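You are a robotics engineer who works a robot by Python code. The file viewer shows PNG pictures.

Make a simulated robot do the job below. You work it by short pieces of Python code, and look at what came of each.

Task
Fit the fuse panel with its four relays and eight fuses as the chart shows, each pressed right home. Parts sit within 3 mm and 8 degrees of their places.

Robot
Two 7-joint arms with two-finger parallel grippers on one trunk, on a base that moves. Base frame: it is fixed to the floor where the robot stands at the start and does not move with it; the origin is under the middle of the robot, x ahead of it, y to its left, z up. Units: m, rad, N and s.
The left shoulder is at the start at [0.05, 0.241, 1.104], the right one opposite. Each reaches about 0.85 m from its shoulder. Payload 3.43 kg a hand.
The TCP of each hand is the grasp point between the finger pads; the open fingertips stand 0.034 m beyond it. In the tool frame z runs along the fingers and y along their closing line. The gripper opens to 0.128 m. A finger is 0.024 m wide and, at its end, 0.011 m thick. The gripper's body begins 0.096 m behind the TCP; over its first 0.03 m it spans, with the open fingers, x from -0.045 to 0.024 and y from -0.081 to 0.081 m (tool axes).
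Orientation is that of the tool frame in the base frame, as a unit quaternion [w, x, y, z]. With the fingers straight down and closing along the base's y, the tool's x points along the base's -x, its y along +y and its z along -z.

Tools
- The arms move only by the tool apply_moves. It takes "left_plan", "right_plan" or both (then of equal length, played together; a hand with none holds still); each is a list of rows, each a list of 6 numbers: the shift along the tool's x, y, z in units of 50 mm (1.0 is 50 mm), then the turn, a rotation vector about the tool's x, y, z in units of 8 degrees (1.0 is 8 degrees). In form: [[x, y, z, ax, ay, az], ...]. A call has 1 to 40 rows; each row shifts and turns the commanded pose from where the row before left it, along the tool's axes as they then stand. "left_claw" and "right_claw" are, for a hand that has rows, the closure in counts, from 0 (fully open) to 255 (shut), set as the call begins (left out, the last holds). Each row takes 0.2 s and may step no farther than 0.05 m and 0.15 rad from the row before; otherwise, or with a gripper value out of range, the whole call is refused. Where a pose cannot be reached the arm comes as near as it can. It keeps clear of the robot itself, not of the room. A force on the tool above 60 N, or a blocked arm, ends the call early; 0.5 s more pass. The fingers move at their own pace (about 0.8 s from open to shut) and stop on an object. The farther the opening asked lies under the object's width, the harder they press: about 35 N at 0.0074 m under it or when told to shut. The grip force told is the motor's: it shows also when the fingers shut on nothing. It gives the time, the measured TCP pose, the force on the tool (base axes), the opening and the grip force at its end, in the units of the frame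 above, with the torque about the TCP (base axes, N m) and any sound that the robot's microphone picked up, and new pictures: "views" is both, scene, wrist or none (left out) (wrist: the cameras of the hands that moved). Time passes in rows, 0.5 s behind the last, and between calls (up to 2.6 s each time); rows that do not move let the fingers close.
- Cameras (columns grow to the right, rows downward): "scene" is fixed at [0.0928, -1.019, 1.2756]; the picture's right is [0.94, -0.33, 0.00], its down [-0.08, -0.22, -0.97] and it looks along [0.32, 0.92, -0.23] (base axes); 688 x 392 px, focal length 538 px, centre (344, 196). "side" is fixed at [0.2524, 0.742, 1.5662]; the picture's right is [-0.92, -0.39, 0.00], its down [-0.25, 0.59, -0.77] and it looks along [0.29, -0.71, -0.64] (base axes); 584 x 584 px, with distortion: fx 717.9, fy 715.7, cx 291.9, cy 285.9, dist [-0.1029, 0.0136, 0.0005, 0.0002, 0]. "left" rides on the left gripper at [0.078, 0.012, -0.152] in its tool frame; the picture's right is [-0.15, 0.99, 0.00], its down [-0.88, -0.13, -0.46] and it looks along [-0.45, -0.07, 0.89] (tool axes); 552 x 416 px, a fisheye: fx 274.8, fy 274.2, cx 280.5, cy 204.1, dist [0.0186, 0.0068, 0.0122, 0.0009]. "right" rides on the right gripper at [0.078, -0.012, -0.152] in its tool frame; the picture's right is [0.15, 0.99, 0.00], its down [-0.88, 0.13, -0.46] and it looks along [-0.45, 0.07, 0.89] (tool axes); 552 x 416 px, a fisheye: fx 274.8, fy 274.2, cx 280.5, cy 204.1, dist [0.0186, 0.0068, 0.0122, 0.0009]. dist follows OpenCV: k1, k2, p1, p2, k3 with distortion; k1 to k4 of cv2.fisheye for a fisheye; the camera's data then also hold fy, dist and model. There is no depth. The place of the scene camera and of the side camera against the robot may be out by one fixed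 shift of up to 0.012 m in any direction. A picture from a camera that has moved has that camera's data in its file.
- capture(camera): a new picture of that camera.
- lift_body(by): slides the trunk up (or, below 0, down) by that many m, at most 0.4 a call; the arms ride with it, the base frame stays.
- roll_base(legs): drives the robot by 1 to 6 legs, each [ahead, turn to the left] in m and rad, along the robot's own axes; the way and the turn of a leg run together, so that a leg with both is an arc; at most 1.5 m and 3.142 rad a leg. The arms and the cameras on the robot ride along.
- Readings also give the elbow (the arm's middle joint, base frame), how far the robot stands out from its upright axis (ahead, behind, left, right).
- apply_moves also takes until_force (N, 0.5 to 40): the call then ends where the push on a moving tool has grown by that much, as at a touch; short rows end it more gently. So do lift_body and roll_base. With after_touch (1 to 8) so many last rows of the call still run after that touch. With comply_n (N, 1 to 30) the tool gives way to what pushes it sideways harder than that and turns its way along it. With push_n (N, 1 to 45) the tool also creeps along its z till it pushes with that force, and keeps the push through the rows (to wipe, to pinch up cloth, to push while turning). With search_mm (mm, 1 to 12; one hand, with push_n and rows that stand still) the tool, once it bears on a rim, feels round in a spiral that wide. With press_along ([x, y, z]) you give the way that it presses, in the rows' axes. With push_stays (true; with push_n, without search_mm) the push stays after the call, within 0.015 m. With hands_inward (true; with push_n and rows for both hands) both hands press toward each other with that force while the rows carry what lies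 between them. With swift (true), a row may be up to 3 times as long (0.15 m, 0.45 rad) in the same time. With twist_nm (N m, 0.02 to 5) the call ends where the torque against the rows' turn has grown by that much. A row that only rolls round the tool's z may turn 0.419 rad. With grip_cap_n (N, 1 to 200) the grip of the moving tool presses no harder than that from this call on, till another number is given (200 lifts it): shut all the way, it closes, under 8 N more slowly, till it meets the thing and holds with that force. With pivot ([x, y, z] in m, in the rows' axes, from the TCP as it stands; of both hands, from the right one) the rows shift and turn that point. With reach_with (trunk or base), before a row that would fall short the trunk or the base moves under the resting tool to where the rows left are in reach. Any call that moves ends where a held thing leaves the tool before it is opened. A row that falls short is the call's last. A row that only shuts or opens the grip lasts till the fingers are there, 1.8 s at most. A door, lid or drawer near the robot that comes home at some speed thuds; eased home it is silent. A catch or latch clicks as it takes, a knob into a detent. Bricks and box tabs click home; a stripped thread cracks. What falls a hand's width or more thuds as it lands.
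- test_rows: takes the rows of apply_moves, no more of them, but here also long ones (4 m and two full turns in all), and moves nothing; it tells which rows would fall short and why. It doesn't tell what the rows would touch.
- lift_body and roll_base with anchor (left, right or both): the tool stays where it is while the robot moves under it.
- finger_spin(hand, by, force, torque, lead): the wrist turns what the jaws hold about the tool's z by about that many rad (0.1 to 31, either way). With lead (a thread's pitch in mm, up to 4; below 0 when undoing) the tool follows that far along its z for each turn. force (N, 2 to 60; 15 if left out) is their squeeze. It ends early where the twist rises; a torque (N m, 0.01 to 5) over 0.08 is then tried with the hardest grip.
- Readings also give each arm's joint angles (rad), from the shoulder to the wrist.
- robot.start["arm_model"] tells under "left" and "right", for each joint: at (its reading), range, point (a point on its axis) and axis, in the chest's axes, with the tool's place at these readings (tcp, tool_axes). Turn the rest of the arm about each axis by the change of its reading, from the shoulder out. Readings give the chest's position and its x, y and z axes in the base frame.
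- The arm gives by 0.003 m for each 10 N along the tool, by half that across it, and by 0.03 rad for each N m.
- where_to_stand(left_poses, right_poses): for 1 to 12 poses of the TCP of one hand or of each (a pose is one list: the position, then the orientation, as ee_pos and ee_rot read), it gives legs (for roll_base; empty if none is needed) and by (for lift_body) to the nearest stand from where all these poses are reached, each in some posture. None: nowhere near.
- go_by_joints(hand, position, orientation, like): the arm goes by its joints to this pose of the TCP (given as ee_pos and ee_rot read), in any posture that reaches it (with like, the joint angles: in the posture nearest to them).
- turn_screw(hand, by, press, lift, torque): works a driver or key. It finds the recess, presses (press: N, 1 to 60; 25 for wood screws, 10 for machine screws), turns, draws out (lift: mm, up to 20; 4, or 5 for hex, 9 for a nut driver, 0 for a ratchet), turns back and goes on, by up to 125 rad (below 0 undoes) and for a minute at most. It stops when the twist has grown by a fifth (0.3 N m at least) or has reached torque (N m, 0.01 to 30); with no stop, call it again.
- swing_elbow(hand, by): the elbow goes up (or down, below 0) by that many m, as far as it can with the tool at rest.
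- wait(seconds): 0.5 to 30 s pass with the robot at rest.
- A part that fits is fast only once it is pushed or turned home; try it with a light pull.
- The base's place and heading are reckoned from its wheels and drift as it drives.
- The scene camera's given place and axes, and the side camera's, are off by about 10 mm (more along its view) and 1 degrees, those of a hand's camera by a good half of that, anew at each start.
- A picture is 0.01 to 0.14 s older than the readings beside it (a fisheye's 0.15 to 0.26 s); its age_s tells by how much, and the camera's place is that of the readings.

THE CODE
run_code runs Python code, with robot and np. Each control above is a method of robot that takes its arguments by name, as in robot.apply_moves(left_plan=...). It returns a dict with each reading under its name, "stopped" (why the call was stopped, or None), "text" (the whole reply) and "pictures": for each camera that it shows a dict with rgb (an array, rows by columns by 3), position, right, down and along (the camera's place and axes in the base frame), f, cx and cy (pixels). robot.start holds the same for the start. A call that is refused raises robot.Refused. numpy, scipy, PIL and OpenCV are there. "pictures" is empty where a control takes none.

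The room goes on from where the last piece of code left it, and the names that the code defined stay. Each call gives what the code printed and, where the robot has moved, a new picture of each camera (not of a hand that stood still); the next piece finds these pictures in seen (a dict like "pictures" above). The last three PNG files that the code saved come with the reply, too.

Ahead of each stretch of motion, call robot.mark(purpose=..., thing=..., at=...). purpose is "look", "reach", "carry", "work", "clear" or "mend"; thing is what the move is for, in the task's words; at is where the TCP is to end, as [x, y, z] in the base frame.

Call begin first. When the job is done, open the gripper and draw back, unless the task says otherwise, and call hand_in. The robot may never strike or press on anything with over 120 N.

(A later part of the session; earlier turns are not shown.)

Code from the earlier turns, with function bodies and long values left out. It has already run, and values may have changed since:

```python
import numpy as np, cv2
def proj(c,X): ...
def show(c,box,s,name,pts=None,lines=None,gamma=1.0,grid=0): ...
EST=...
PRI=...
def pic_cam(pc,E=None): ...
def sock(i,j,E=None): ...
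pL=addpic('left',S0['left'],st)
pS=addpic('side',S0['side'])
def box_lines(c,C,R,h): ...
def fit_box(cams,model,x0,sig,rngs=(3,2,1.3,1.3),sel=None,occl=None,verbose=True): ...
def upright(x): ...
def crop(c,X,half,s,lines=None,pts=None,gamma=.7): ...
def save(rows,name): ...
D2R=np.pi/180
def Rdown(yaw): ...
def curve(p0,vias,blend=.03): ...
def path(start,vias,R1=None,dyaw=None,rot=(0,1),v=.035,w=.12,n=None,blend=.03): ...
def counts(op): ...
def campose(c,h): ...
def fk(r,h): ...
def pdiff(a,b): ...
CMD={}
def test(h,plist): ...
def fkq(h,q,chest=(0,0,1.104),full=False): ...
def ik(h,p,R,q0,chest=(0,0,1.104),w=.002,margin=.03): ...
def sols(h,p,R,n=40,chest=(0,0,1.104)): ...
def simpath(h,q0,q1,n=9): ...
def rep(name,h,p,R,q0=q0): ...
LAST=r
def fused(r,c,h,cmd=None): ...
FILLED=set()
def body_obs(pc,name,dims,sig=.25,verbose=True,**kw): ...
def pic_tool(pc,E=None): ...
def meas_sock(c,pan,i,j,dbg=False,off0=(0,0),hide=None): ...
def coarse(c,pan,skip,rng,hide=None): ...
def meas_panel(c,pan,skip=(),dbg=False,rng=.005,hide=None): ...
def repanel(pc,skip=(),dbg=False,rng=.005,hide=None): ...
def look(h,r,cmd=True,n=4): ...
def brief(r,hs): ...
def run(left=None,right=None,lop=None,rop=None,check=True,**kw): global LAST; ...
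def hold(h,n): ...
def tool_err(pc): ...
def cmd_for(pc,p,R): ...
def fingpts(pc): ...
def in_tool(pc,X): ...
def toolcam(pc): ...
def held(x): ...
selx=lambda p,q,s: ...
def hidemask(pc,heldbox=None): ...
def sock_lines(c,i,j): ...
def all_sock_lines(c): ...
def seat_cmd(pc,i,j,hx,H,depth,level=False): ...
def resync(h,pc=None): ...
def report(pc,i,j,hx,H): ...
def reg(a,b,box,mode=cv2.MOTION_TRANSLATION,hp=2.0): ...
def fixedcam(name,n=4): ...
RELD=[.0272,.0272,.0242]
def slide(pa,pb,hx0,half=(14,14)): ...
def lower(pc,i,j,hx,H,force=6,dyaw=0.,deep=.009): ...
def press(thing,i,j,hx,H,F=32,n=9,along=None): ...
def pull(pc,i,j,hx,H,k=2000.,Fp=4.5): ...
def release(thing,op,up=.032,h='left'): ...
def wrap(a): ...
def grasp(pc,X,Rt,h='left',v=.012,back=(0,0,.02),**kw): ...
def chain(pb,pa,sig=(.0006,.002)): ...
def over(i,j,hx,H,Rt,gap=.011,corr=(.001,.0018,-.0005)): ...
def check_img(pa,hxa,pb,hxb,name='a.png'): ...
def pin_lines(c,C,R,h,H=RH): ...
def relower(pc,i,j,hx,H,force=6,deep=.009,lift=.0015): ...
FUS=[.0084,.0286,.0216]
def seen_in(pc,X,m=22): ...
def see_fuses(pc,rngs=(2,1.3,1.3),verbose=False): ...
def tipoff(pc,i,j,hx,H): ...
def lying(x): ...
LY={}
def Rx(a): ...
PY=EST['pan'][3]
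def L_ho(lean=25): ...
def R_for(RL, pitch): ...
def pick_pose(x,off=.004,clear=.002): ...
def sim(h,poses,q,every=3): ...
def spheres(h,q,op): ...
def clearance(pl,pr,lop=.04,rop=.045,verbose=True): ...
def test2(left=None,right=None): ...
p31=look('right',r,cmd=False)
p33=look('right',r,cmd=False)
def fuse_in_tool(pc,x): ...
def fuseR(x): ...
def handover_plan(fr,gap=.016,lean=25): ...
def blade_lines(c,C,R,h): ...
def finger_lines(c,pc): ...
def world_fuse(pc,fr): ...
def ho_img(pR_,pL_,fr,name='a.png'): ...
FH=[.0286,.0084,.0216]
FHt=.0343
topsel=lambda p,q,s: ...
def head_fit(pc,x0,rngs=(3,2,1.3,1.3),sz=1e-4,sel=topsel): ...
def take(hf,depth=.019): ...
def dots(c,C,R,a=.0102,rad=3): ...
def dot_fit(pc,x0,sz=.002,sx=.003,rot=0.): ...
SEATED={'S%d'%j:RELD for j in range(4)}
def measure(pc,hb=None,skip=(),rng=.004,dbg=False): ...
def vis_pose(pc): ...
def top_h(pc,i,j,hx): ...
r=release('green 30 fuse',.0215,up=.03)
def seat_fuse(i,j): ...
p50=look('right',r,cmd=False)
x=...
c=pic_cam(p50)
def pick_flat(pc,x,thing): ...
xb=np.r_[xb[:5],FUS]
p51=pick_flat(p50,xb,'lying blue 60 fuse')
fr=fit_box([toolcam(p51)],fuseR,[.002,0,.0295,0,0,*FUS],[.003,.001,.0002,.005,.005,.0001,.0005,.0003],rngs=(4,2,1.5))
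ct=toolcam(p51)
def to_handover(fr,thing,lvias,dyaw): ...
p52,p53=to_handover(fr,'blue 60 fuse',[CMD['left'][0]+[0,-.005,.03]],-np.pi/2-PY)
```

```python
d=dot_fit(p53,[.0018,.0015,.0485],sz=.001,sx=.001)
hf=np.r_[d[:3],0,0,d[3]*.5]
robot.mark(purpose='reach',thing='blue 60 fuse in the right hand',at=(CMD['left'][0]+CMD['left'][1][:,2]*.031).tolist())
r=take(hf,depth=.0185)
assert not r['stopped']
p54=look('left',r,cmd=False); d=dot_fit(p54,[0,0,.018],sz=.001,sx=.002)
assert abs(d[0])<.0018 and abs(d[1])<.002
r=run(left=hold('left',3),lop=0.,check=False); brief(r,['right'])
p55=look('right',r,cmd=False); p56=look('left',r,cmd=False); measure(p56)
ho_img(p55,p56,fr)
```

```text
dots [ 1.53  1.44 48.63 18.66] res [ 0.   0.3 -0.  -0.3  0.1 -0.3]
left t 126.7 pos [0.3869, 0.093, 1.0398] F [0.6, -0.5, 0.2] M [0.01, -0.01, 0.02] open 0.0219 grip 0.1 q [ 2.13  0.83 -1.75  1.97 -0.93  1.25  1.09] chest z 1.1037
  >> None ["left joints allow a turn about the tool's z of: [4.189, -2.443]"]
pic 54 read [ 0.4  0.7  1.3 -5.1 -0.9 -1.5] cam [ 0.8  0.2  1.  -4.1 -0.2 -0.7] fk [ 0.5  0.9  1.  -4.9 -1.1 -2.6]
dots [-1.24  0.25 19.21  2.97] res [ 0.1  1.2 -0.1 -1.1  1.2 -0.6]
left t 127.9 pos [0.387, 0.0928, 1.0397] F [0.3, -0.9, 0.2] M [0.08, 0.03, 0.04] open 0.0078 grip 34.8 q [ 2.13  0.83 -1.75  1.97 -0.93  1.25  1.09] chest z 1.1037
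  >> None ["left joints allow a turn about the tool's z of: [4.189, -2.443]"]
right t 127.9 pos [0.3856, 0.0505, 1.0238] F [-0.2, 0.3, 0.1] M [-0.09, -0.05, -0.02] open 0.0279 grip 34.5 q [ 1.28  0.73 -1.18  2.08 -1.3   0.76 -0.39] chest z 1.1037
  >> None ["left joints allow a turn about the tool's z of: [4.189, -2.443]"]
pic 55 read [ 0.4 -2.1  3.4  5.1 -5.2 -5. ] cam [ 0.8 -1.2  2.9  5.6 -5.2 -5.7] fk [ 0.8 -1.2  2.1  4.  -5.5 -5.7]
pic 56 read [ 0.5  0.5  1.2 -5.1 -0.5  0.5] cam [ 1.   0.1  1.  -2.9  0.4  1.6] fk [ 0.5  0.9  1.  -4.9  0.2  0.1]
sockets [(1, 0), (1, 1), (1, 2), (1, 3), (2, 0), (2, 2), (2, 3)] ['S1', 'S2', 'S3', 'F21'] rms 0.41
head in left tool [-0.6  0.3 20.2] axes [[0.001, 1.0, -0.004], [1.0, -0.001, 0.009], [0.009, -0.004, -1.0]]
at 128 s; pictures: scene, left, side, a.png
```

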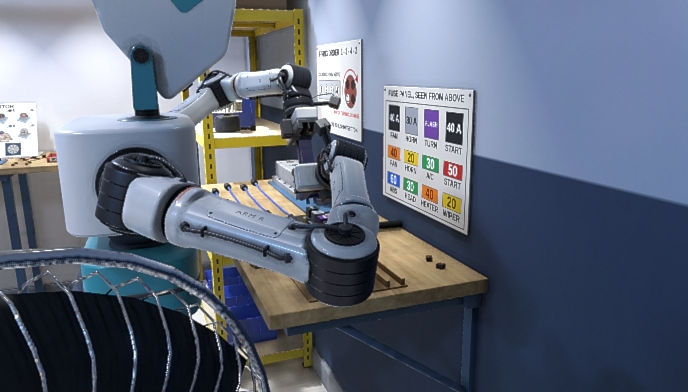

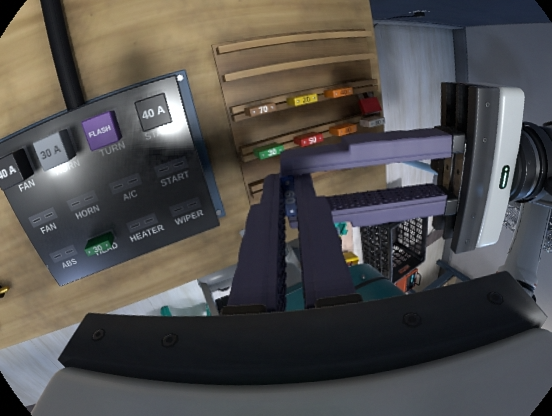

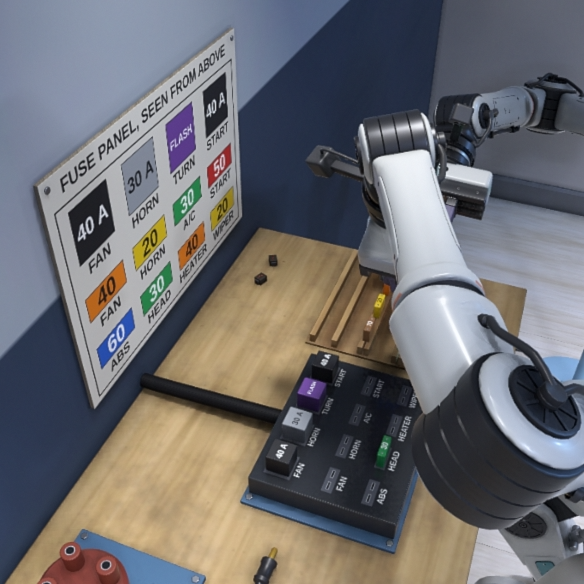

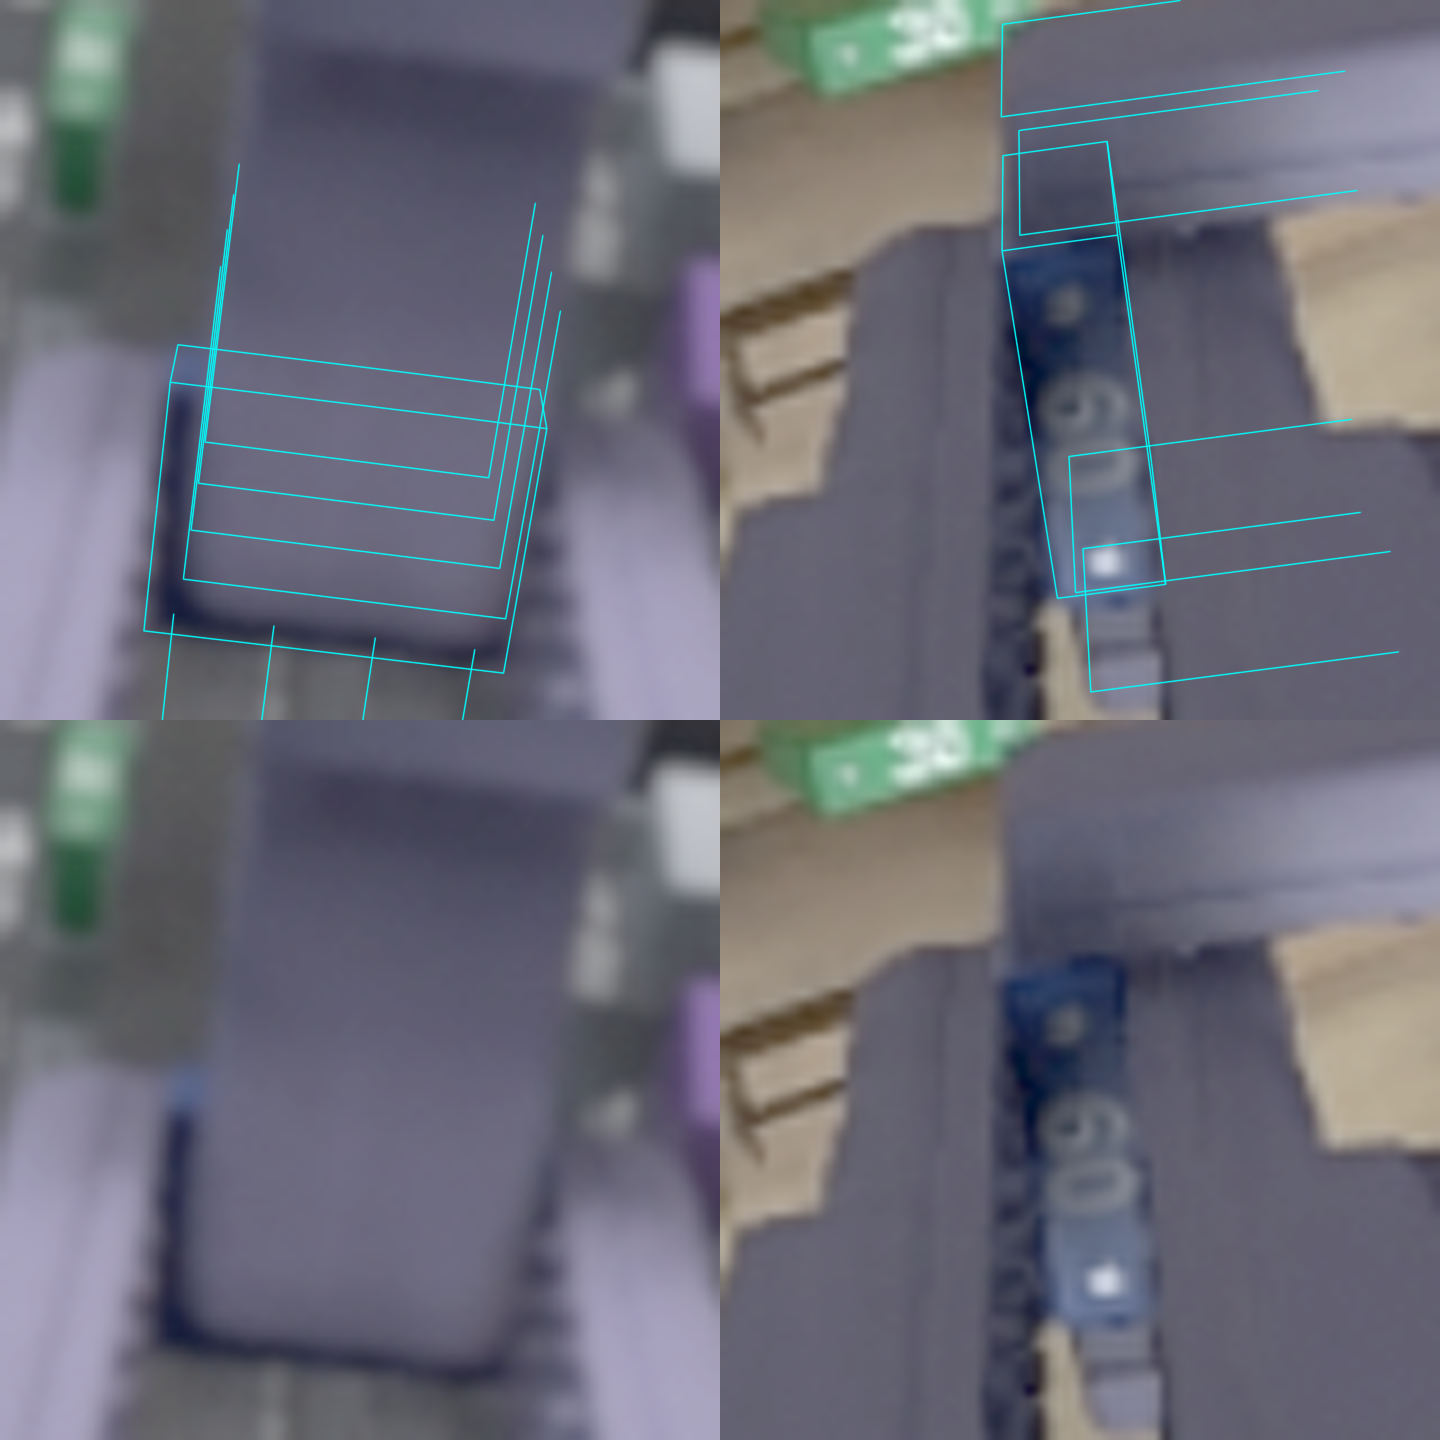

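```python
d=dot_fit(p56,[-.001,0,.0193],sz=.001,sx=.001); hx0=np.array([*d[:3],0,0,0,*FH])
x=fit_box([pic_cam(p) for p in(pL,pS,p31,p33)],lying,[*LY['yel'][:4],0,*FUS],[.002,.002,.002,.05,1e-3,.0003,.0003,.0003],rngs=(2,1.3,1.3)); LY['yel']=x
yp=pick_pose(LY['yel'],off=.002,clear=0.); yh=yp[0]+[0,0,.028]
p0,R0=CMD['right']
pr=hold('right',3)+path(CMD['right'],[p0-R0[:,2]*.06,yh+[.005,-.02,.07],yh],yp[1],rot=(.2,.88),w=.135)[1:]
Rt=Rdown(PY+1.5*np.pi); tp=over(2,0,hx0,FHt,Rt,gap=.007,corr=(.0005,0,0))
pl=hold('left',6)+path(CMD['left'],[tp+[0,0,.055],tp],Rt,dyaw=np.pi/2+PY,rot=(0,.85),w=.125,v=.03)[1:]
pl+=[pl[-1]]
t=test2(pl,pr); o=clearance(pl,pr,.008,.044)
```

```text
dots [-1.36  0.26 19.75  6.18] res [ 0.1  0.5 -0.1 -0.5  0.4 -0.4]
fit [262.5  79.  866.8 265.   -0.2   6.5  28.9  21.2] sd [0.1 0.2 0.3 6.5 1.  0.3 0.1 0.1] n [65, 64, 100, 118] rms px 0.46
25 every row is in reach
clear [0.   0.   0.   0.   0.   0.01 0.01 0.01 0.02 0.04 0.05 0.06 0.08 0.09 0.08 0.08 0.08 0.08 0.09 0.09 0.1  0.1  0.09 0.09 0.09] 
ql [ 2.39  1.21 -2.16  2.19 -1.25  1.57  2.5 ] qr [ 1.69 -0.05 -1.47  1.89 -1.43  1.62 -1.46]
at 128 s; pictures: scene, side
```

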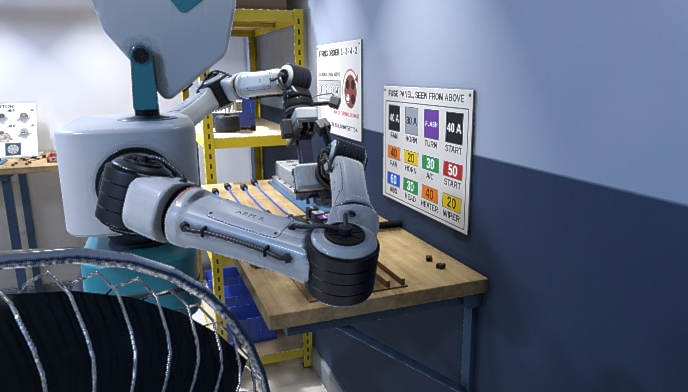

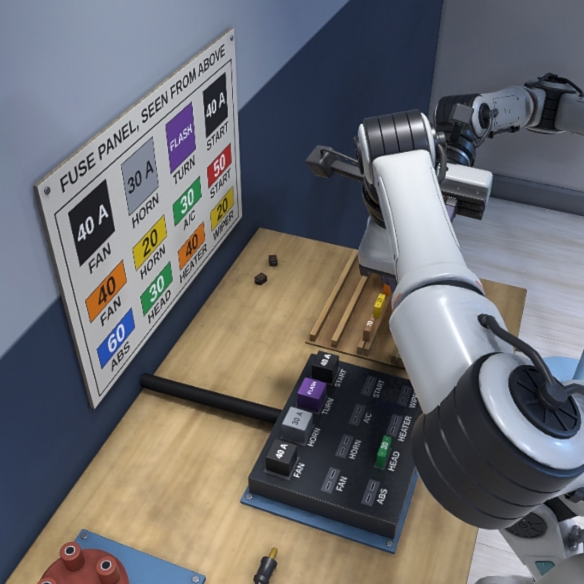

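```python
pr=hold('right',3)+path(CMD['right'],[p0-R0[:,2]*.075,yh+[.005,-.02,.07],yh],yp[1],rot=(.23,.88),w=.135)[1:]
pl=pl[1:]+[pl[-1]]
o=clearance(pl,pr,.008,.044)
robot.mark(purpose='carry',thing='blue 60 fuse',at=(sock(2,0)+[0,0,.04]).tolist())
r=run(left=pl,right=pr,rop=.044)
p57=look('left',r,cmd=False)
d=dot_fit(p57,hx0[:3],sz=.001,sx=.001); hx=np.array([*d[:3],0,0,0,*FH])
measure(p57,held(hx)); report(p57,2,0,hx,FHt)
check_img(p56,hx0,p57,hx)
```

```text
clear [0.   0.   0.   0.   0.   0.01 0.04 0.05 0.06 0.07 0.08 0.09 0.1  0.11 0.11 0.1  0.1  0.11 0.11 0.12 0.11 0.1  0.09 0.09 0.09] 
ql [ 2.39  1.21 -2.16  2.19 -1.25  1.57  2.5 ] qr [ 1.68 -0.05 -1.47  1.89 -1.43  1.63 -1.46]
left t 133.5 pos [0.3459, 0.3025, 0.9597] F [0.6, 0.6, 0.5] M [-0.01, -0.01, 0.0] open 0.0078 grip 35.0 q [ 2.38  1.22 -2.14  2.18 -1.25  1.58  2.49] chest z 1.1036
right t 133.5 pos [0.2655, 0.0811, 0.9256] F [0.4, -0.3, 0.4] M [-0.03, -0.04, 0.0] open 0.044 grip 0.0 q [ 1.68 -0.05 -1.46  1.89 -1.44  1.64 -1.45] chest z 1.1036
  >> None ["left joints allow a turn about the tool's z of: [5.411, -0.524]", "right joints allow a turn about the tool's z of: [4.887, -1.571]"]
pic 57 read [-0.8  0.3  0.5 -5.7 -0.1 -3. ] cam [ 0.6 -1.6 -0.2 -4.1 -3.5  1.3] fk [ 0.2  0.3 -0.  -5.1 -1.9 -2. ]
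dots [ -1.01   0.25  19.3  -10.75] res [-0.1 -0.5  0.1  0.5 -0.4  0.4]
sockets [(1, 0), (1, 1)] ['S0', 'S1', 'S2'] rms 0.41
tip-socket mm [ 1.21 -1.09  8.35] yaw -0.11 tilt mrad [-1.6  5.2]
at 134 s; pictures: scene, right, left, side, a.png
```

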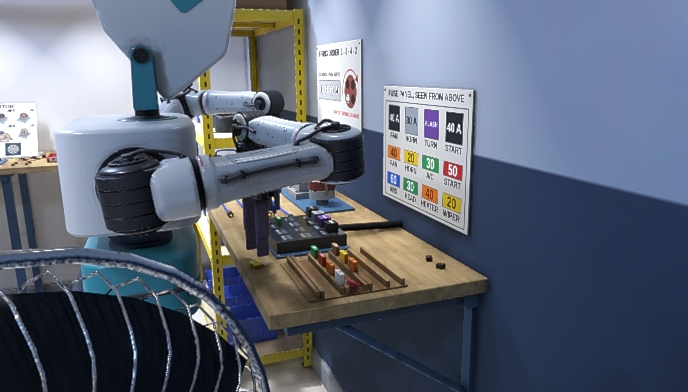

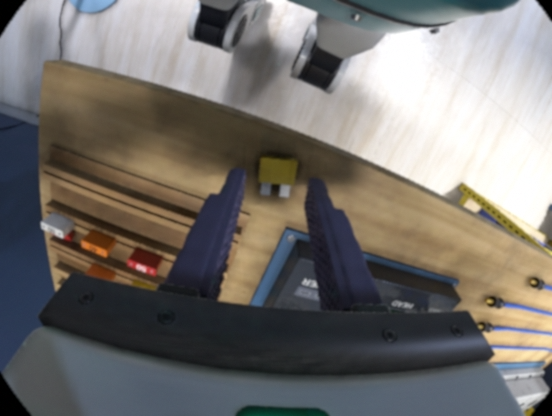

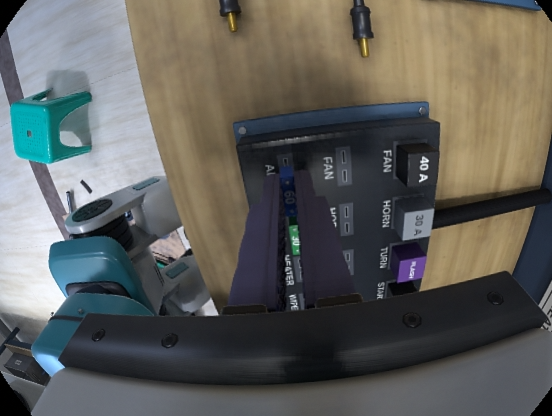

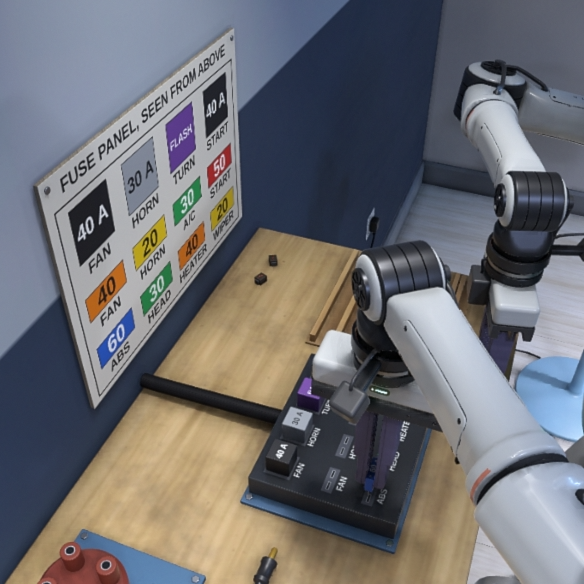

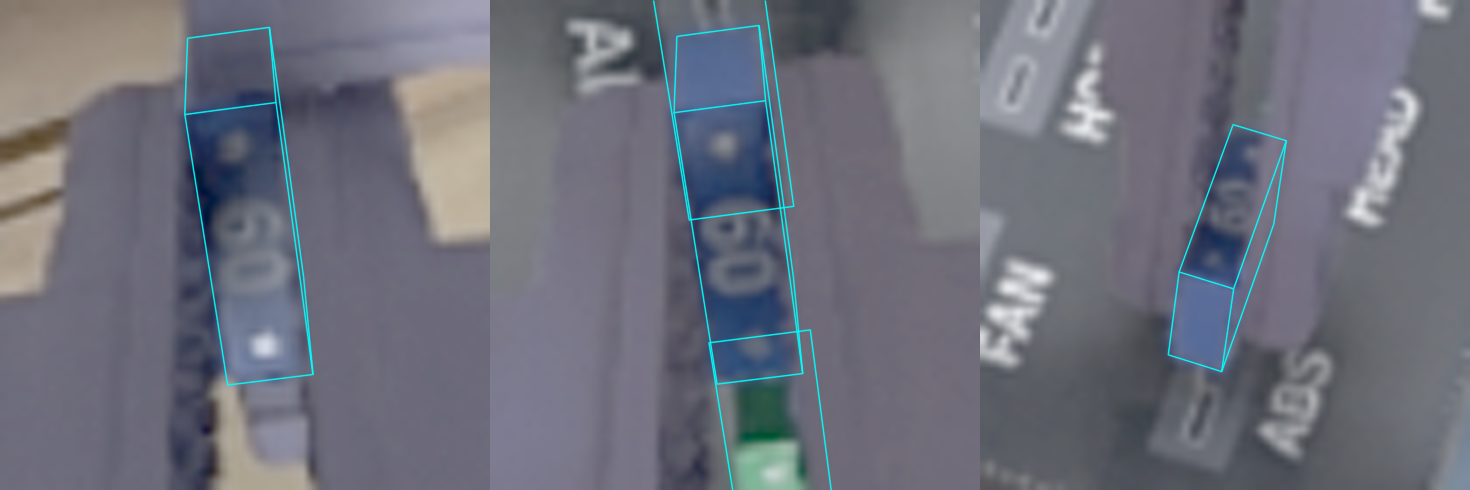

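```python
def fit_fuse(pc,i,j,hx,thing):
    q=lower(pc,i,j,hx,FHt,force=5); t=tipoff(q,i,j,hx,FHt)
    if t[2]>-.0026:
        if np.hypot(*t[:2])<.0006: print('ON RIM though centred'); return q,False
        q=relower(q,i,j,hx,FHt,force=5)
        if tipoff(q,i,j,hx,FHt)[2]>-.0026: print('STILL ON RIM'); return q,False
    a=press(thing,i,j,hx,FHt,F=28); ha=top_h(a,i,j,hx)
    if 'snap' not in LAST['text']: print('NO SNAP'); return a,False
    b=pull(a,i,j,hx,FHt,k=2030.,Fp=1.8); hb=top_h(b,i,j,hx)
    return b,abs(hb-ha)<.0005
p60,ok=fit_fuse(p57,2,0,hx,'blue 60 fuse'); print(ok)
```

```text
left t 136.1 pos [0.3469, 0.3033, 0.9447] F [0.0, -2.0, 0.0] M [-0.14, 0.02, 0.02] open 0.0078 grip 34.9 q [ 2.38  1.22 -2.2   2.2  -1.28  1.53  2.49] chest z 1.104
  >> stopped in row 10 (left hand): the force on the tool changed by as much as was asked; the commanded pose now lies on the row's line, as far along as the tool got ["left joints allow a turn about the tool's z of: [5.411, -0.524]", "stopped in row 10 (left hand): the force on the tool changed by as much as was asked; the commanded pose now lies on the row's line, as far along as the tool got"]
pic 58 read [  1.5   0.    2.9 -11.3  -0.2  -0.2] cam [  3.2  -2.4   2.4 -10.1  -2.1   0.5] fk [ 1.1 -0.4  2.2 -9.8  0.5 -0.5]
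sockets [(1, 0), (1, 1)] ['S0', 'S1'] rms 0.44
tip-socket mm [ 0.47 -0.86 -6.77] yaw -0.05 tilt mrad [ 0.6 10.3]
left t 138.1 pos [0.3453, 0.3034, 0.937] F [-4.9, 1.4, 26.9] M [0.02, 0.23, 0.01] open 0.0078 grip 35.2 q [ 2.35  1.22 -2.2   2.21 -1.3   1.52  2.5 ] chest z 1.1042
  >> None ["left joints allow a turn about the tool's z of: [5.411, -0.524]", 'heard: snap']
pic 59 read [-0.1  0.1 -7.5 -2.7 -5.7 -3. ] cam [ 0.7 -0.8 -8.3 -3.6 -7.2  1. ] fk [ 0.1  0.2 -8.9 -5.1 -3.6  0.5]
sockets [(1, 0), (1, 1)] ['S0', 'S1'] rms 0.36
tip-socket mm [  0.51  -0.73 -13.8 ] yaw -0.1 tilt mrad [-5.1  4.2]
top over panel mm [ 0.32 -0.83 20.66]
left t 140.2 pos [0.3455, 0.3036, 0.9375] F [-0.3, -1.0, -4.5] M [-0.06, -0.02, 0.04] open 0.0078 grip 35.0 q [ 2.31  1.23 -2.14  2.21 -1.3   1.54  2.5 ] chest z 1.1043
  >> None ["left joints allow a turn about the tool's z of: [5.411, -0.524]"]
pic 60 read [  0.1   0.3 -21.1  -9.9  -1.6   1.2] cam [  1.   -2.2 -21.   -6.6  -1.9   1.7] fk [  0.9   0.1 -21.1  -8.4   0.2   0.8]
sockets [(1, 0), (1, 1)] ['S0', 'S1'] rms 0.34
tip-socket mm [  0.35  -0.73 -13.55] yaw -0.02 tilt mrad [-0.5  8. ]
top over panel mm [ 0.32 -0.69 20.8 ]
True
at 140 s; pictures: scene, left, side
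```

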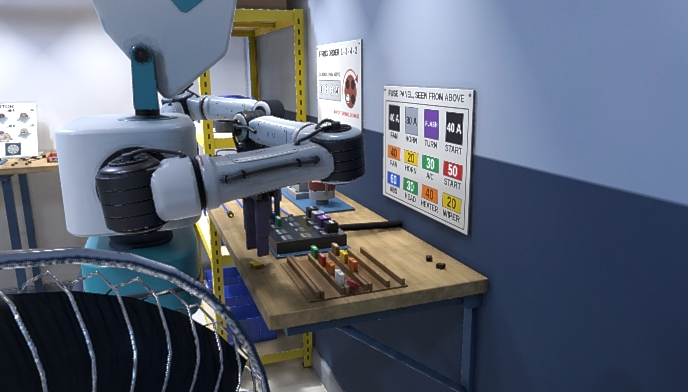

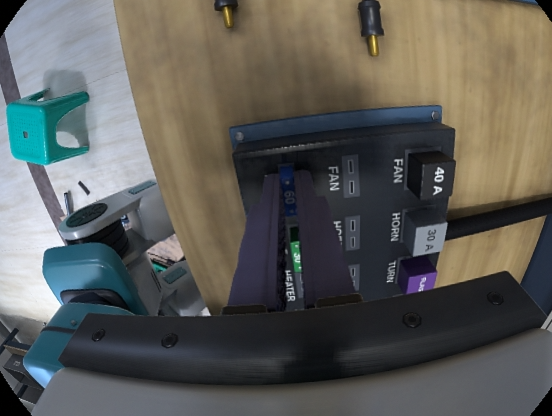

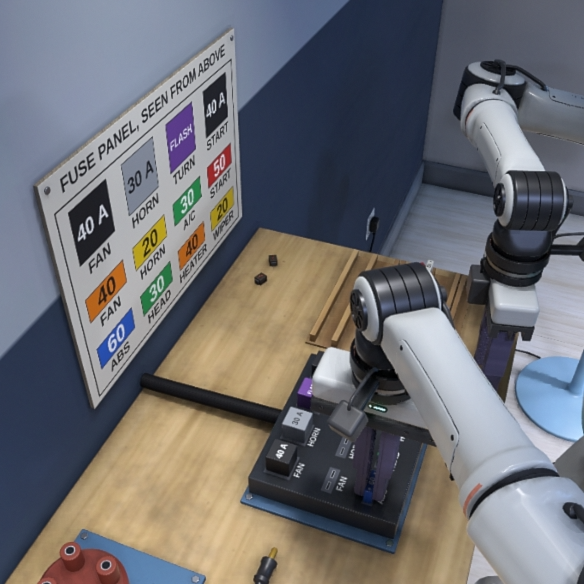

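```python
def release(thing,op,up=.03,h='left'):
    p0,R_=CMD[h]; F=LAST[h+'_contact_force'][2]; a=(p0+[0,0,min(F,0)/2000.],R_)
    robot.mark(purpose='clear',thing=thing,at=(p0+[0,0,up]).tolist())
    return run(**{h:[CMD[h],a,a,a,a]+path(a,[a[0]+[0,0,up]],v=.015,n=3)[1:],h[0]+'op':op},check=False)
FILLED.add((2,0)); r=release('blue 60 fuse',.0215); seat_fuse(2,0)
p61=look('left',r,cmd=False); measure(p61)
def seat_check(i,j,pcs,name='a.png',side=True):
    s=sock(i,j); cams=[pic_cam(p) for p in pcs]+([fixedcam('side')] if side else [])
    dims=RELD if i==0 else [.0084,.0286,.021]; H0=.0244 if i==0 else .021
    x=fit_box(cams,upright,[*(s+[0,0,H0]),EST['pan'][3],*dims],[.001,.001,.002,.02,.0003,.0003,.002],rngs=(2,1.3,1.3),verbose=False)
    print((i,j),'top-socket mm',((x[:3]-s)*1e3).round(2),'yaw',np.degrees(x[3]-EST['pan'][3]).round(1))
    return [crop(c,s+[0,0,.01],24,7,box_lines(c,*upright(x))+sock_lines(c,i,j),gamma=.55) for c in cams]
save([seat_check(2,0,[p61,p61]),seat_check(2,1,[p53,p56])],'b.png')
p62=look('right',r,cmd=False)
x=fit_box([pic_cam(p62)],lying,[*LY['yel'][:2],.8665,LY['yel'][3],0,*FUS],[.003,.003,1e-4,.05,1e-3,.0001,.0003,.0003],rngs=(4,2,1.5)); xy=x
c=pic_cam(p62)
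show(c,(210,130,340,230),7,'a.png',pts=proj(c,fingpts(p62)),lines=box_lines(c,*lying(x))+blade_lines(c,*lying(x)),gamma=.6)
```

```text
left t 142.6 pos [0.3466, 0.3034, 0.9668] F [-0.3, -1.0, 0.7] M [0.01, -0.03, 0.01] open 0.0219 grip 0.1 q [ 2.35  1.22 -2.09  2.17 -1.24  1.61  2.49] chest z 1.1044
  >> None ["left joints allow a turn about the tool's z of: [5.411, -0.524]"]
pic 61 read [ 1.2  0.1 -0.7 -8.5 -0.1  1.2] cam [ 0.4 -0.9 -1.4 -8.1  0.9  1.3] fk [ 1.2  0.6 -0.3 -7.6 -0.7 -0.3]
sockets [(1, 0), (2, 2), (2, 3)] ['S0', 'S1', 'S2', 'F21', 'F20'] rms 0.17
(2, 0) top-socket mm [ 0.18  0.1  21.59] yaw 0.3
(2, 1) top-socket mm [ 0.3  -0.21 21.56] yaw -0.1
pic 62 read [ 0.9  1.2  2.4  2.5 -3.7 -4.4] cam [ 0.5  0.9  2.4  3.  -3.3 -8.7] fk [ 1.   1.3  2.   3.1 -3.6 -3.4]
fit [263.3  78.9 866.5 284.4   0.    1.2  29.9  21.5] sd [0.1 0.1 0.1 6.1 1.  0.4 0.1 0.1] n [106] rms px 0.32
at 143 s; pictures: scene, left, side, b.png, a.png
```

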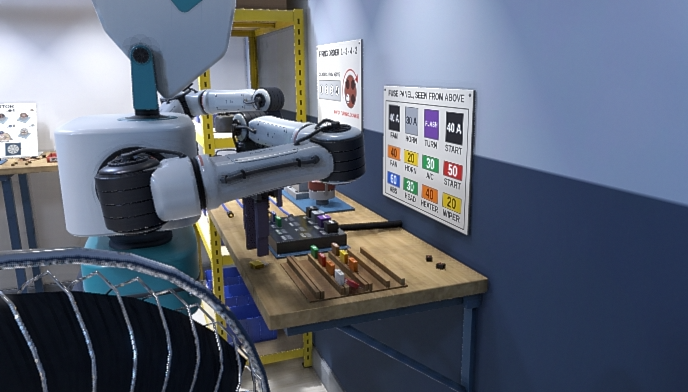

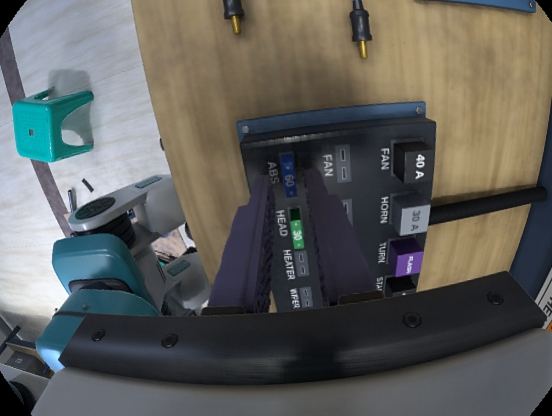

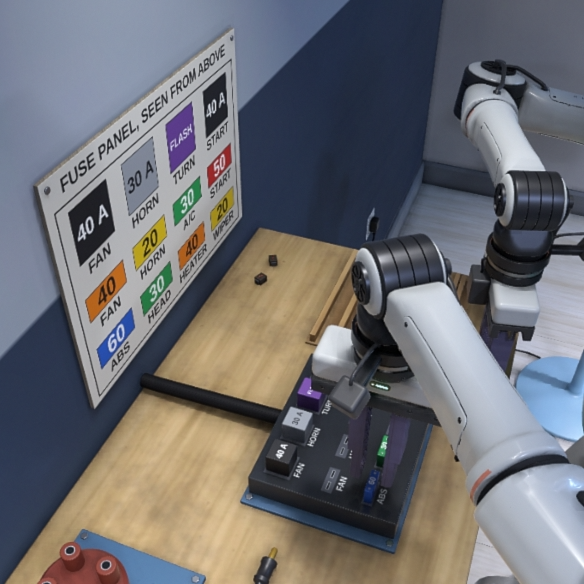

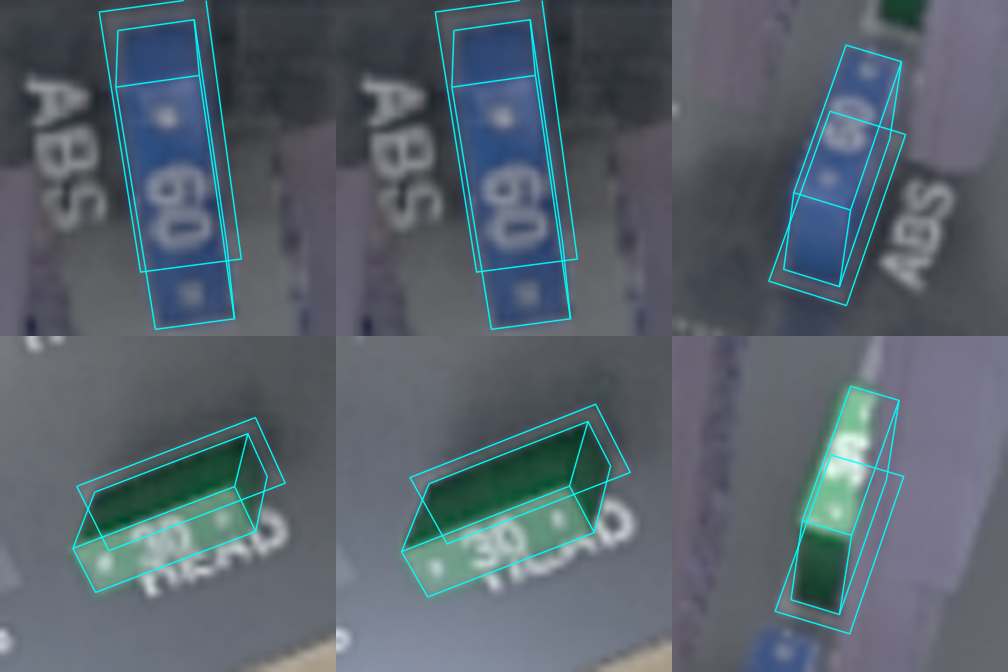

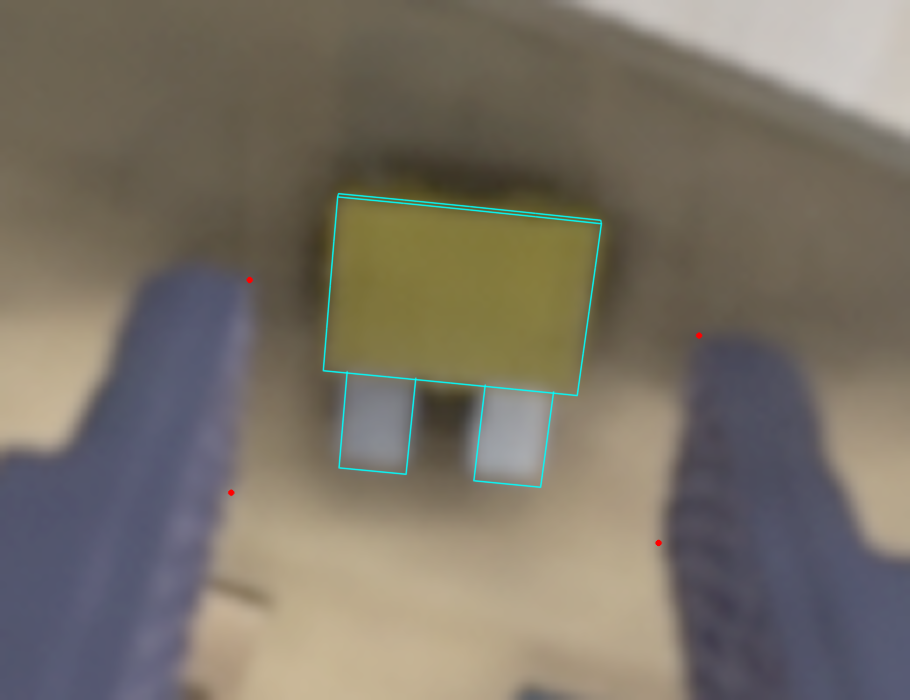

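```python
xy=np.r_[.2624,.0788,.8665,.275,0,FUS]
p63=pick_flat(p62,xy,'lying yellow 20 fuse')
assert .026<LAST['right_opening']<.030
fr=fit_box([toolcam(p63)],fuseR,[.002,0,.0295,0,0,*FUS],[.003,.001,.0002,.005,.005,.0001,.0005,.0003],rngs=(4,2,1.5))
fr=np.r_[fr[:3],0,0,FUS]
p64,p65=to_handover(fr,'yellow 20 fuse',[CMD['left'][0]+[0,-.005,.03]],-np.pi/2-PY)
```

```text
right t 145.7 pos [0.2643, 0.0793, 0.8951] F [0.3, 0.5, -0.4] M [-0.01, 0.0, -0.01] open 0.044 grip 0.2 q [ 1.62 -0.04 -1.52  1.91 -1.5   1.59 -1.46] chest z 1.1046
  >> stopped in row 12 (right hand): the force on the tool changed by as much as was asked; the commanded pose now lies on the row's line, as far along as the tool got ["right joints allow a turn about the tool's z of: [4.538, -1.396]", "stopped in row 12 (right hand): the force on the tool changed by as much as was asked; the commanded pose now lies on the row's line, as far along as the tool got"]
fingertips at 0.8611
right t 147.1 pos [0.2643, 0.0792, 0.8951] F [0.0, -0.6, -0.6] M [-0.02, -0.02, 0.0] open 0.028 grip 35.1 q [ 1.62 -0.04 -1.52  1.91 -1.5   1.59 -1.46] chest z 1.1046
  >> None ["right joints allow a turn about the tool's z of: [4.538, -1.396]"]
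pic 63 read [ 1.   0.5  0.   8.3  1.7 -3.7] cam [-0.1  1.  -1.7  6.1 -0.8 -7.4] fk [-0.3  0.1 -0.8  5.3 -0.6 -6.2]
fit [ 1.4 -0.  29.5  1.8  0.9  8.3 28.5 21.2] sd [0.1 0.1 0.2 5.2 4.1 0.1 0.2 0.1] n [119] rms px 0.33
22 every row is in reach
clear [0.1  0.1  0.09 0.09 0.1  0.1  0.1  0.1  0.1  0.1  0.11 0.11 0.1  0.09 0.08 0.07 0.06 0.06 0.05 0.05 0.03 0.02] 
ql [ 2.17  0.85 -1.72  1.93 -0.89  1.33  1.08] qr [ 1.23  0.71 -1.12  2.07 -1.33  0.8  -0.38]
left t 151.8 pos [0.3851, 0.1072, 1.0653] F [0.2, 0.8, 0.6] M [0.01, -0.01, 0.0] open 0.0219 grip 0.0 q [ 2.18  0.85 -1.73  1.93 -0.88  1.32  1.07] chest z 1.1045
right t 151.8 pos [0.3858, 0.0527, 1.0207] F [0.3, -0.1, -0.2] M [-0.03, 0.0, -0.01] open 0.028 grip 34.3 q [ 1.21  0.7  -1.1   2.08 -1.35  0.81 -0.38] chest z 1.1045
  >> None ["left joints allow a turn about the tool's z of: [4.189, -2.443]", "right joints allow a turn about the tool's z of: [5.236, -2.618]"]
pic 64 read [ 0.8 -0.4 -0.7  3.9 -5.5 -1.8] cam [ 0.4 -0.3 -0.2  3.8 -2.8 -2. ] fk [-0.7 -0.1  0.   3.5 -6.9 -1.2]
pic 65 read [ 0.1  1.1 -0.  -7.5 -0.9 -3.9] cam [ 0.5 -0.2  0.1 -8.7 -0.9 -0.3] fk [-0.6 -0.2  1.1 -9.2 -2.  -2.3]
sockets [(1, 0), (1, 1), (1, 2), (2, 2), (2, 3)] ['S0', 'S1', 'S2', 'S3', 'F21', 'F20'] rms 0.37
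head in left tool [ 0.9 -1.6 52.9] axes [[0.001, 1.0, -0.006], [1.0, -0.001, 0.011], [0.011, -0.006, -1.0]]
at 152 s; pictures: scene, right, left, side, a.png
```

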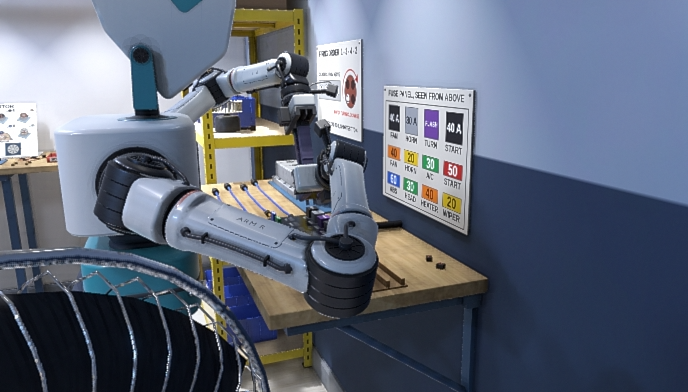

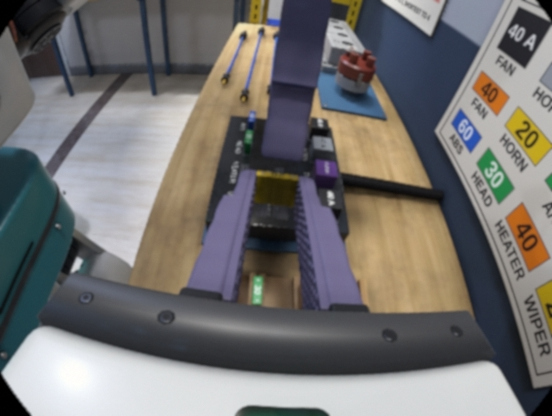

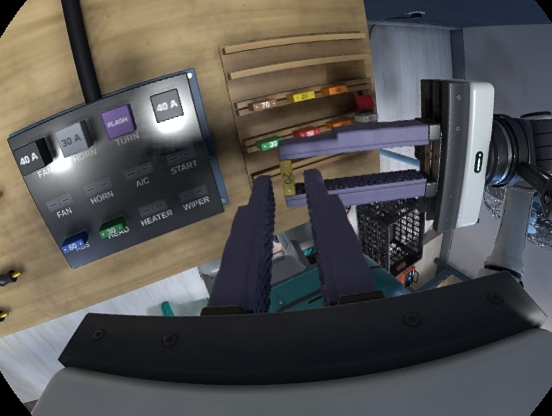

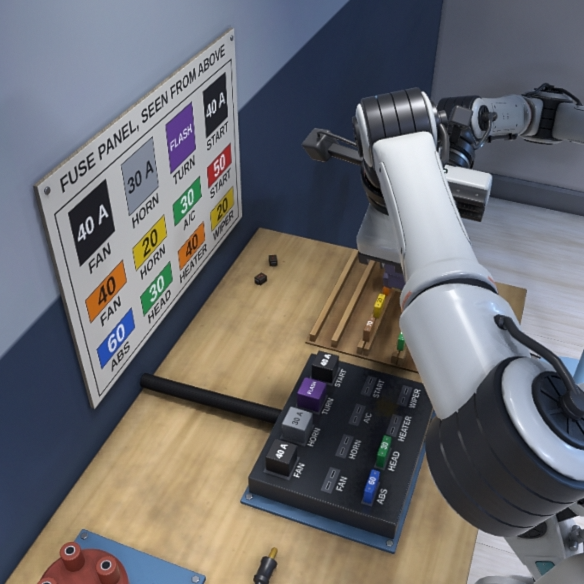

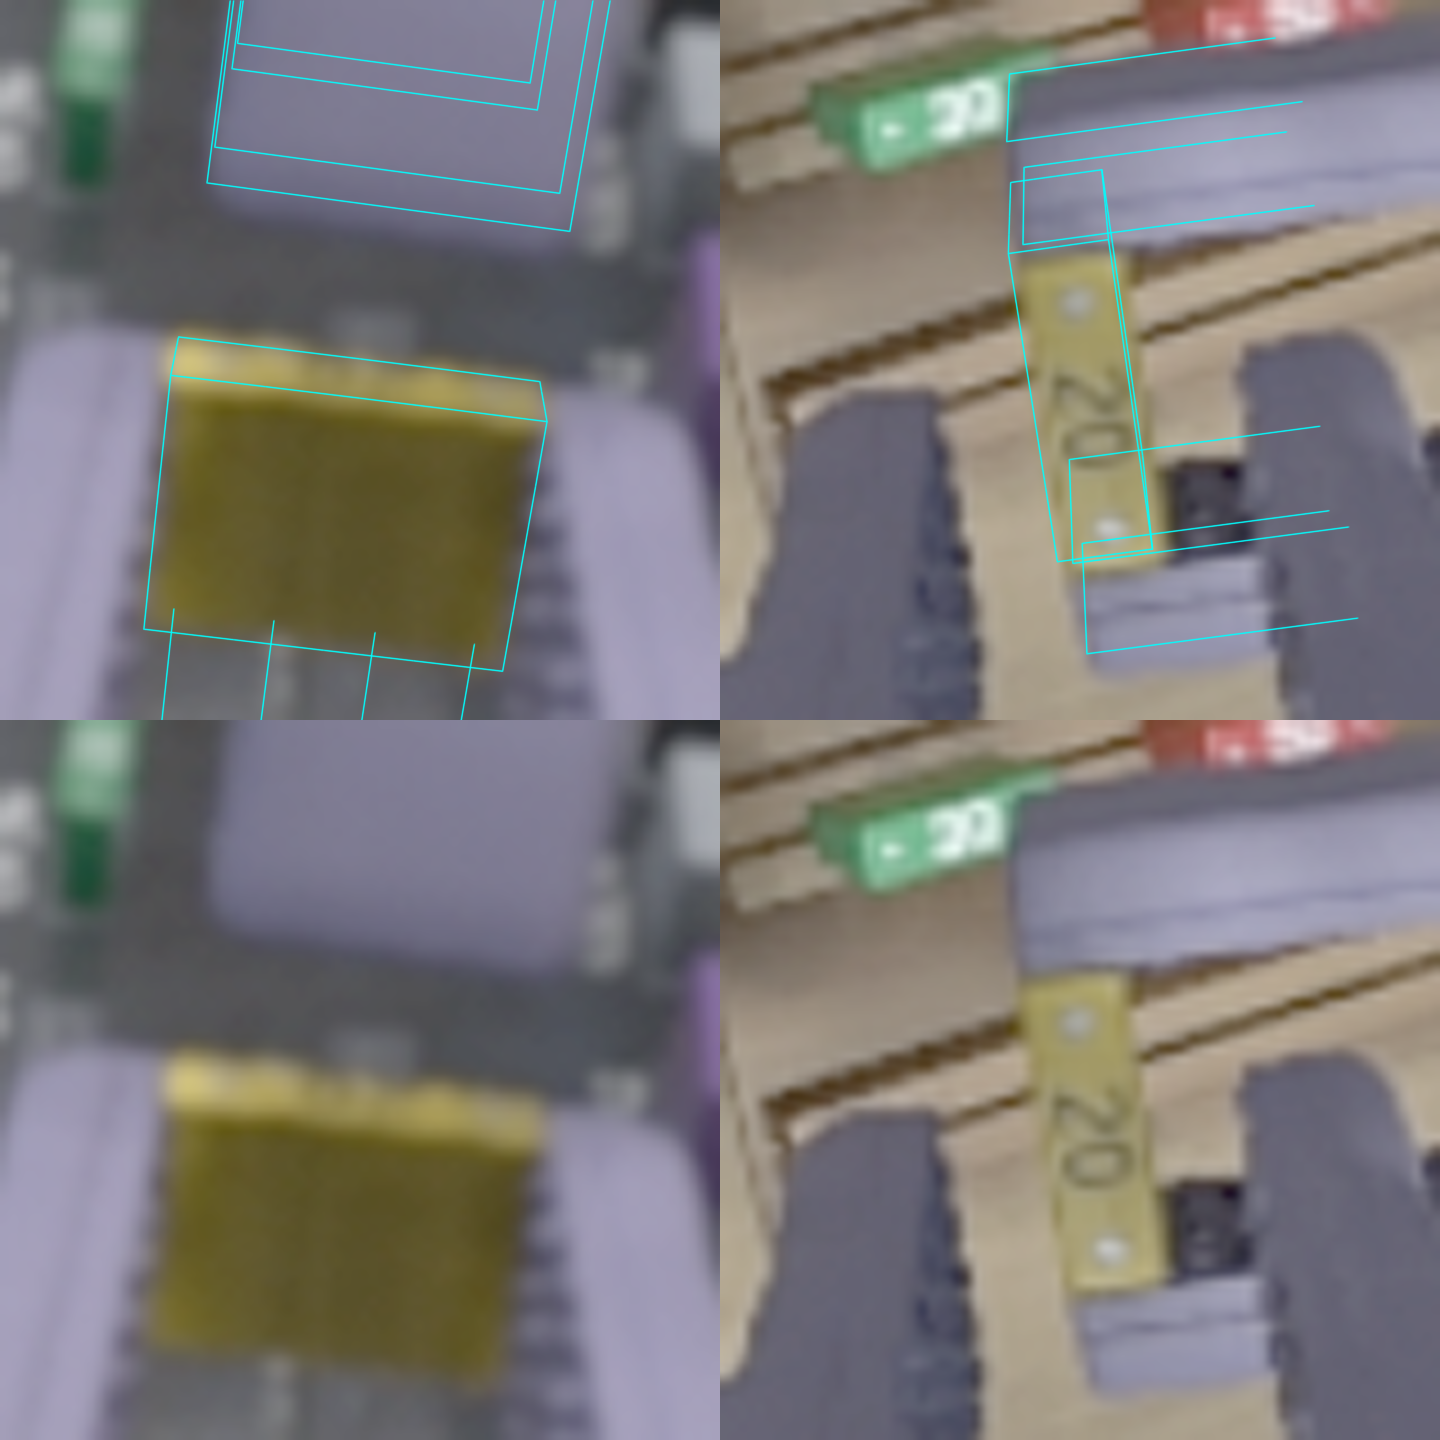

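```python
d=dot_fit(p65,[.0003,-.0003,.052],sz=.001,sx=.001)
hf=np.r_[d[:3],0,0,d[3]*.5]
robot.mark(purpose='reach',thing='yellow 20 fuse in the right hand',at=(CMD['left'][0]+CMD['left'][1][:,2]*.033).tolist())
r=take(hf,depth=.0185)
assert not r['stopped']
p66=look('left',r,cmd=False); d=dot_fit(p66,[0,0,.0185],sz=.001,sx=.002)
assert abs(d[0])<.002 and abs(d[1])<.002
r=run(left=hold('left',3),lop=0.,check=False); brief(r,['right'])
p67=look('left',r,cmd=False)
d=dot_fit(p67,d[:3],sz=.001,sx=.001); hx0=np.array([*d[:3],0,0,0,*FH])
p0,R0=CMD['right']; PARK=(np.array([.35,-.34,1.0]),Rdown(-45*D2R))
pr=hold('right',3)+path(CMD['right'],[p0-R0[:,2]*.08,PARK[0]],PARK[1],rot=(.15,.8),w=.135,v=.04)[1:]
Rt=Rdown(PY+1.5*np.pi); tp=over(1,1,hx0,FHt,Rt,gap=.007,corr=(-.0005,.0003,0))
pl=hold('left',5)+path(CMD['left'],[tp+[0,0,.055],tp],Rt,dyaw=np.pi/2+PY,rot=(0,.85),w=.125,v=.03)[1:]
pl+=[pl[-1]]
t=test2(pl,pr); o=clearance(pl,pr,.008,.044); q=sim('right',pr,np.array(r['right_joint angles']),4)
```

```text
dots [-0.25 -0.68 52.12  5.09] res [ 0.   0.4 -0.1 -0.4  0.1 -0.6]
left t 153.6 pos [0.3847, 0.0935, 1.0342] F [0.0, 0.1, -0.3] M [0.01, 0.0, -0.03] open 0.0219 grip 0.1 q [ 2.13  0.83 -1.75  1.98 -0.94  1.24  1.1 ] chest z 1.1045
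  >> None ["left joints allow a turn about the tool's z of: [4.189, -2.443]"]
pic 66 read [-0.   0.8 -0.3 -9.5  0.3 -0.3] cam [ 1.1 -0.6 -0.7 -8.5  1.4  3. ] fk [ 0.2 -0.   0.9 -9.3 -0.7 -0. ]
dots [-0.22  1.12 19.26 -0.18] res [ 0.1  0.7 -0.1 -0.6  0.8 -0.1]
left t 154.6 pos [0.3846, 0.0935, 1.0347] F [-0.7, -1.3, 1.1] M [-0.01, 0.0, 0.06] open 0.0078 grip 34.9 q [ 2.13  0.83 -1.75  1.98 -0.94  1.24  1.1 ] chest z 1.1045
  >> None ["left joints allow a turn about the tool's z of: [4.189, -2.443]"]
right t 154.6 pos [0.3857, 0.053, 1.0203] F [0.2, 0.6, -1.0] M [-0.04, -0.01, -0.03] open 0.028 grip 34.4 q [ 1.21  0.7  -1.1   2.08 -1.35  0.81 -0.38] chest z 1.1045
  >> None ["left joints allow a turn about the tool's z of: [4.189, -2.443]"]
pic 67 read [-0.1  0.8  0.2 -9.5 -0.1 -2.3] cam [ 1.1 -0.6 -0.1 -8.8  2.1  4.2] fk [-0.1  0.3  0.7 -7.5  0.1 -0.4]
dots [-0.97  0.27 18.81  1.35] res [-0.  -0.1  0.   0.  -0.5 -0.8]
24 every row is in reach
clear [0.   0.   0.   0.   0.   0.02 0.06 0.1  0.13 0.17 0.2  0.23 0.25 0.26 0.28 0.3  0.34 0.36 0.36 0.36 0.36 0.36 0.36 0.36] 
ql [ 2.32  0.94 -2.17  2.03 -1.18  1.43  2.54] qr [ 1.59  1.29 -1.13  2.08 -1.32  1.97 -1.51]
0 [ 1.21  0.7  -1.1   2.07 -1.35  0.82 -0.37] 0.0 elbow [ 0.29 -0.43  1.03]
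4 [ 1.21  0.74 -1.07  2.08 -1.31  0.84 -0.4 ] 0.0 elbow [ 0.28 -0.44  1.03]
8 [ 1.31  0.92 -0.93  2.01 -1.04  1.29 -0.69] 0.0 elbow [ 0.25 -0.48  1.06]
12 [ 1.49  0.91 -0.99  1.96 -1.11  1.73 -0.91] 0.0 elbow [ 0.25 -0.48  1.1 ]
16 [ 1.65  1.04 -1.14  2.09 -1.27  1.98 -1.23] 0.0 elbow [ 0.22 -0.5   1.13]
19 [ 1.59  1.29 -1.13  2.08 -1.32  1.97 -1.51] 0.0 elbow [ 0.15 -0.53  1.12]
at 155 s; pictures: scene, left, side
```

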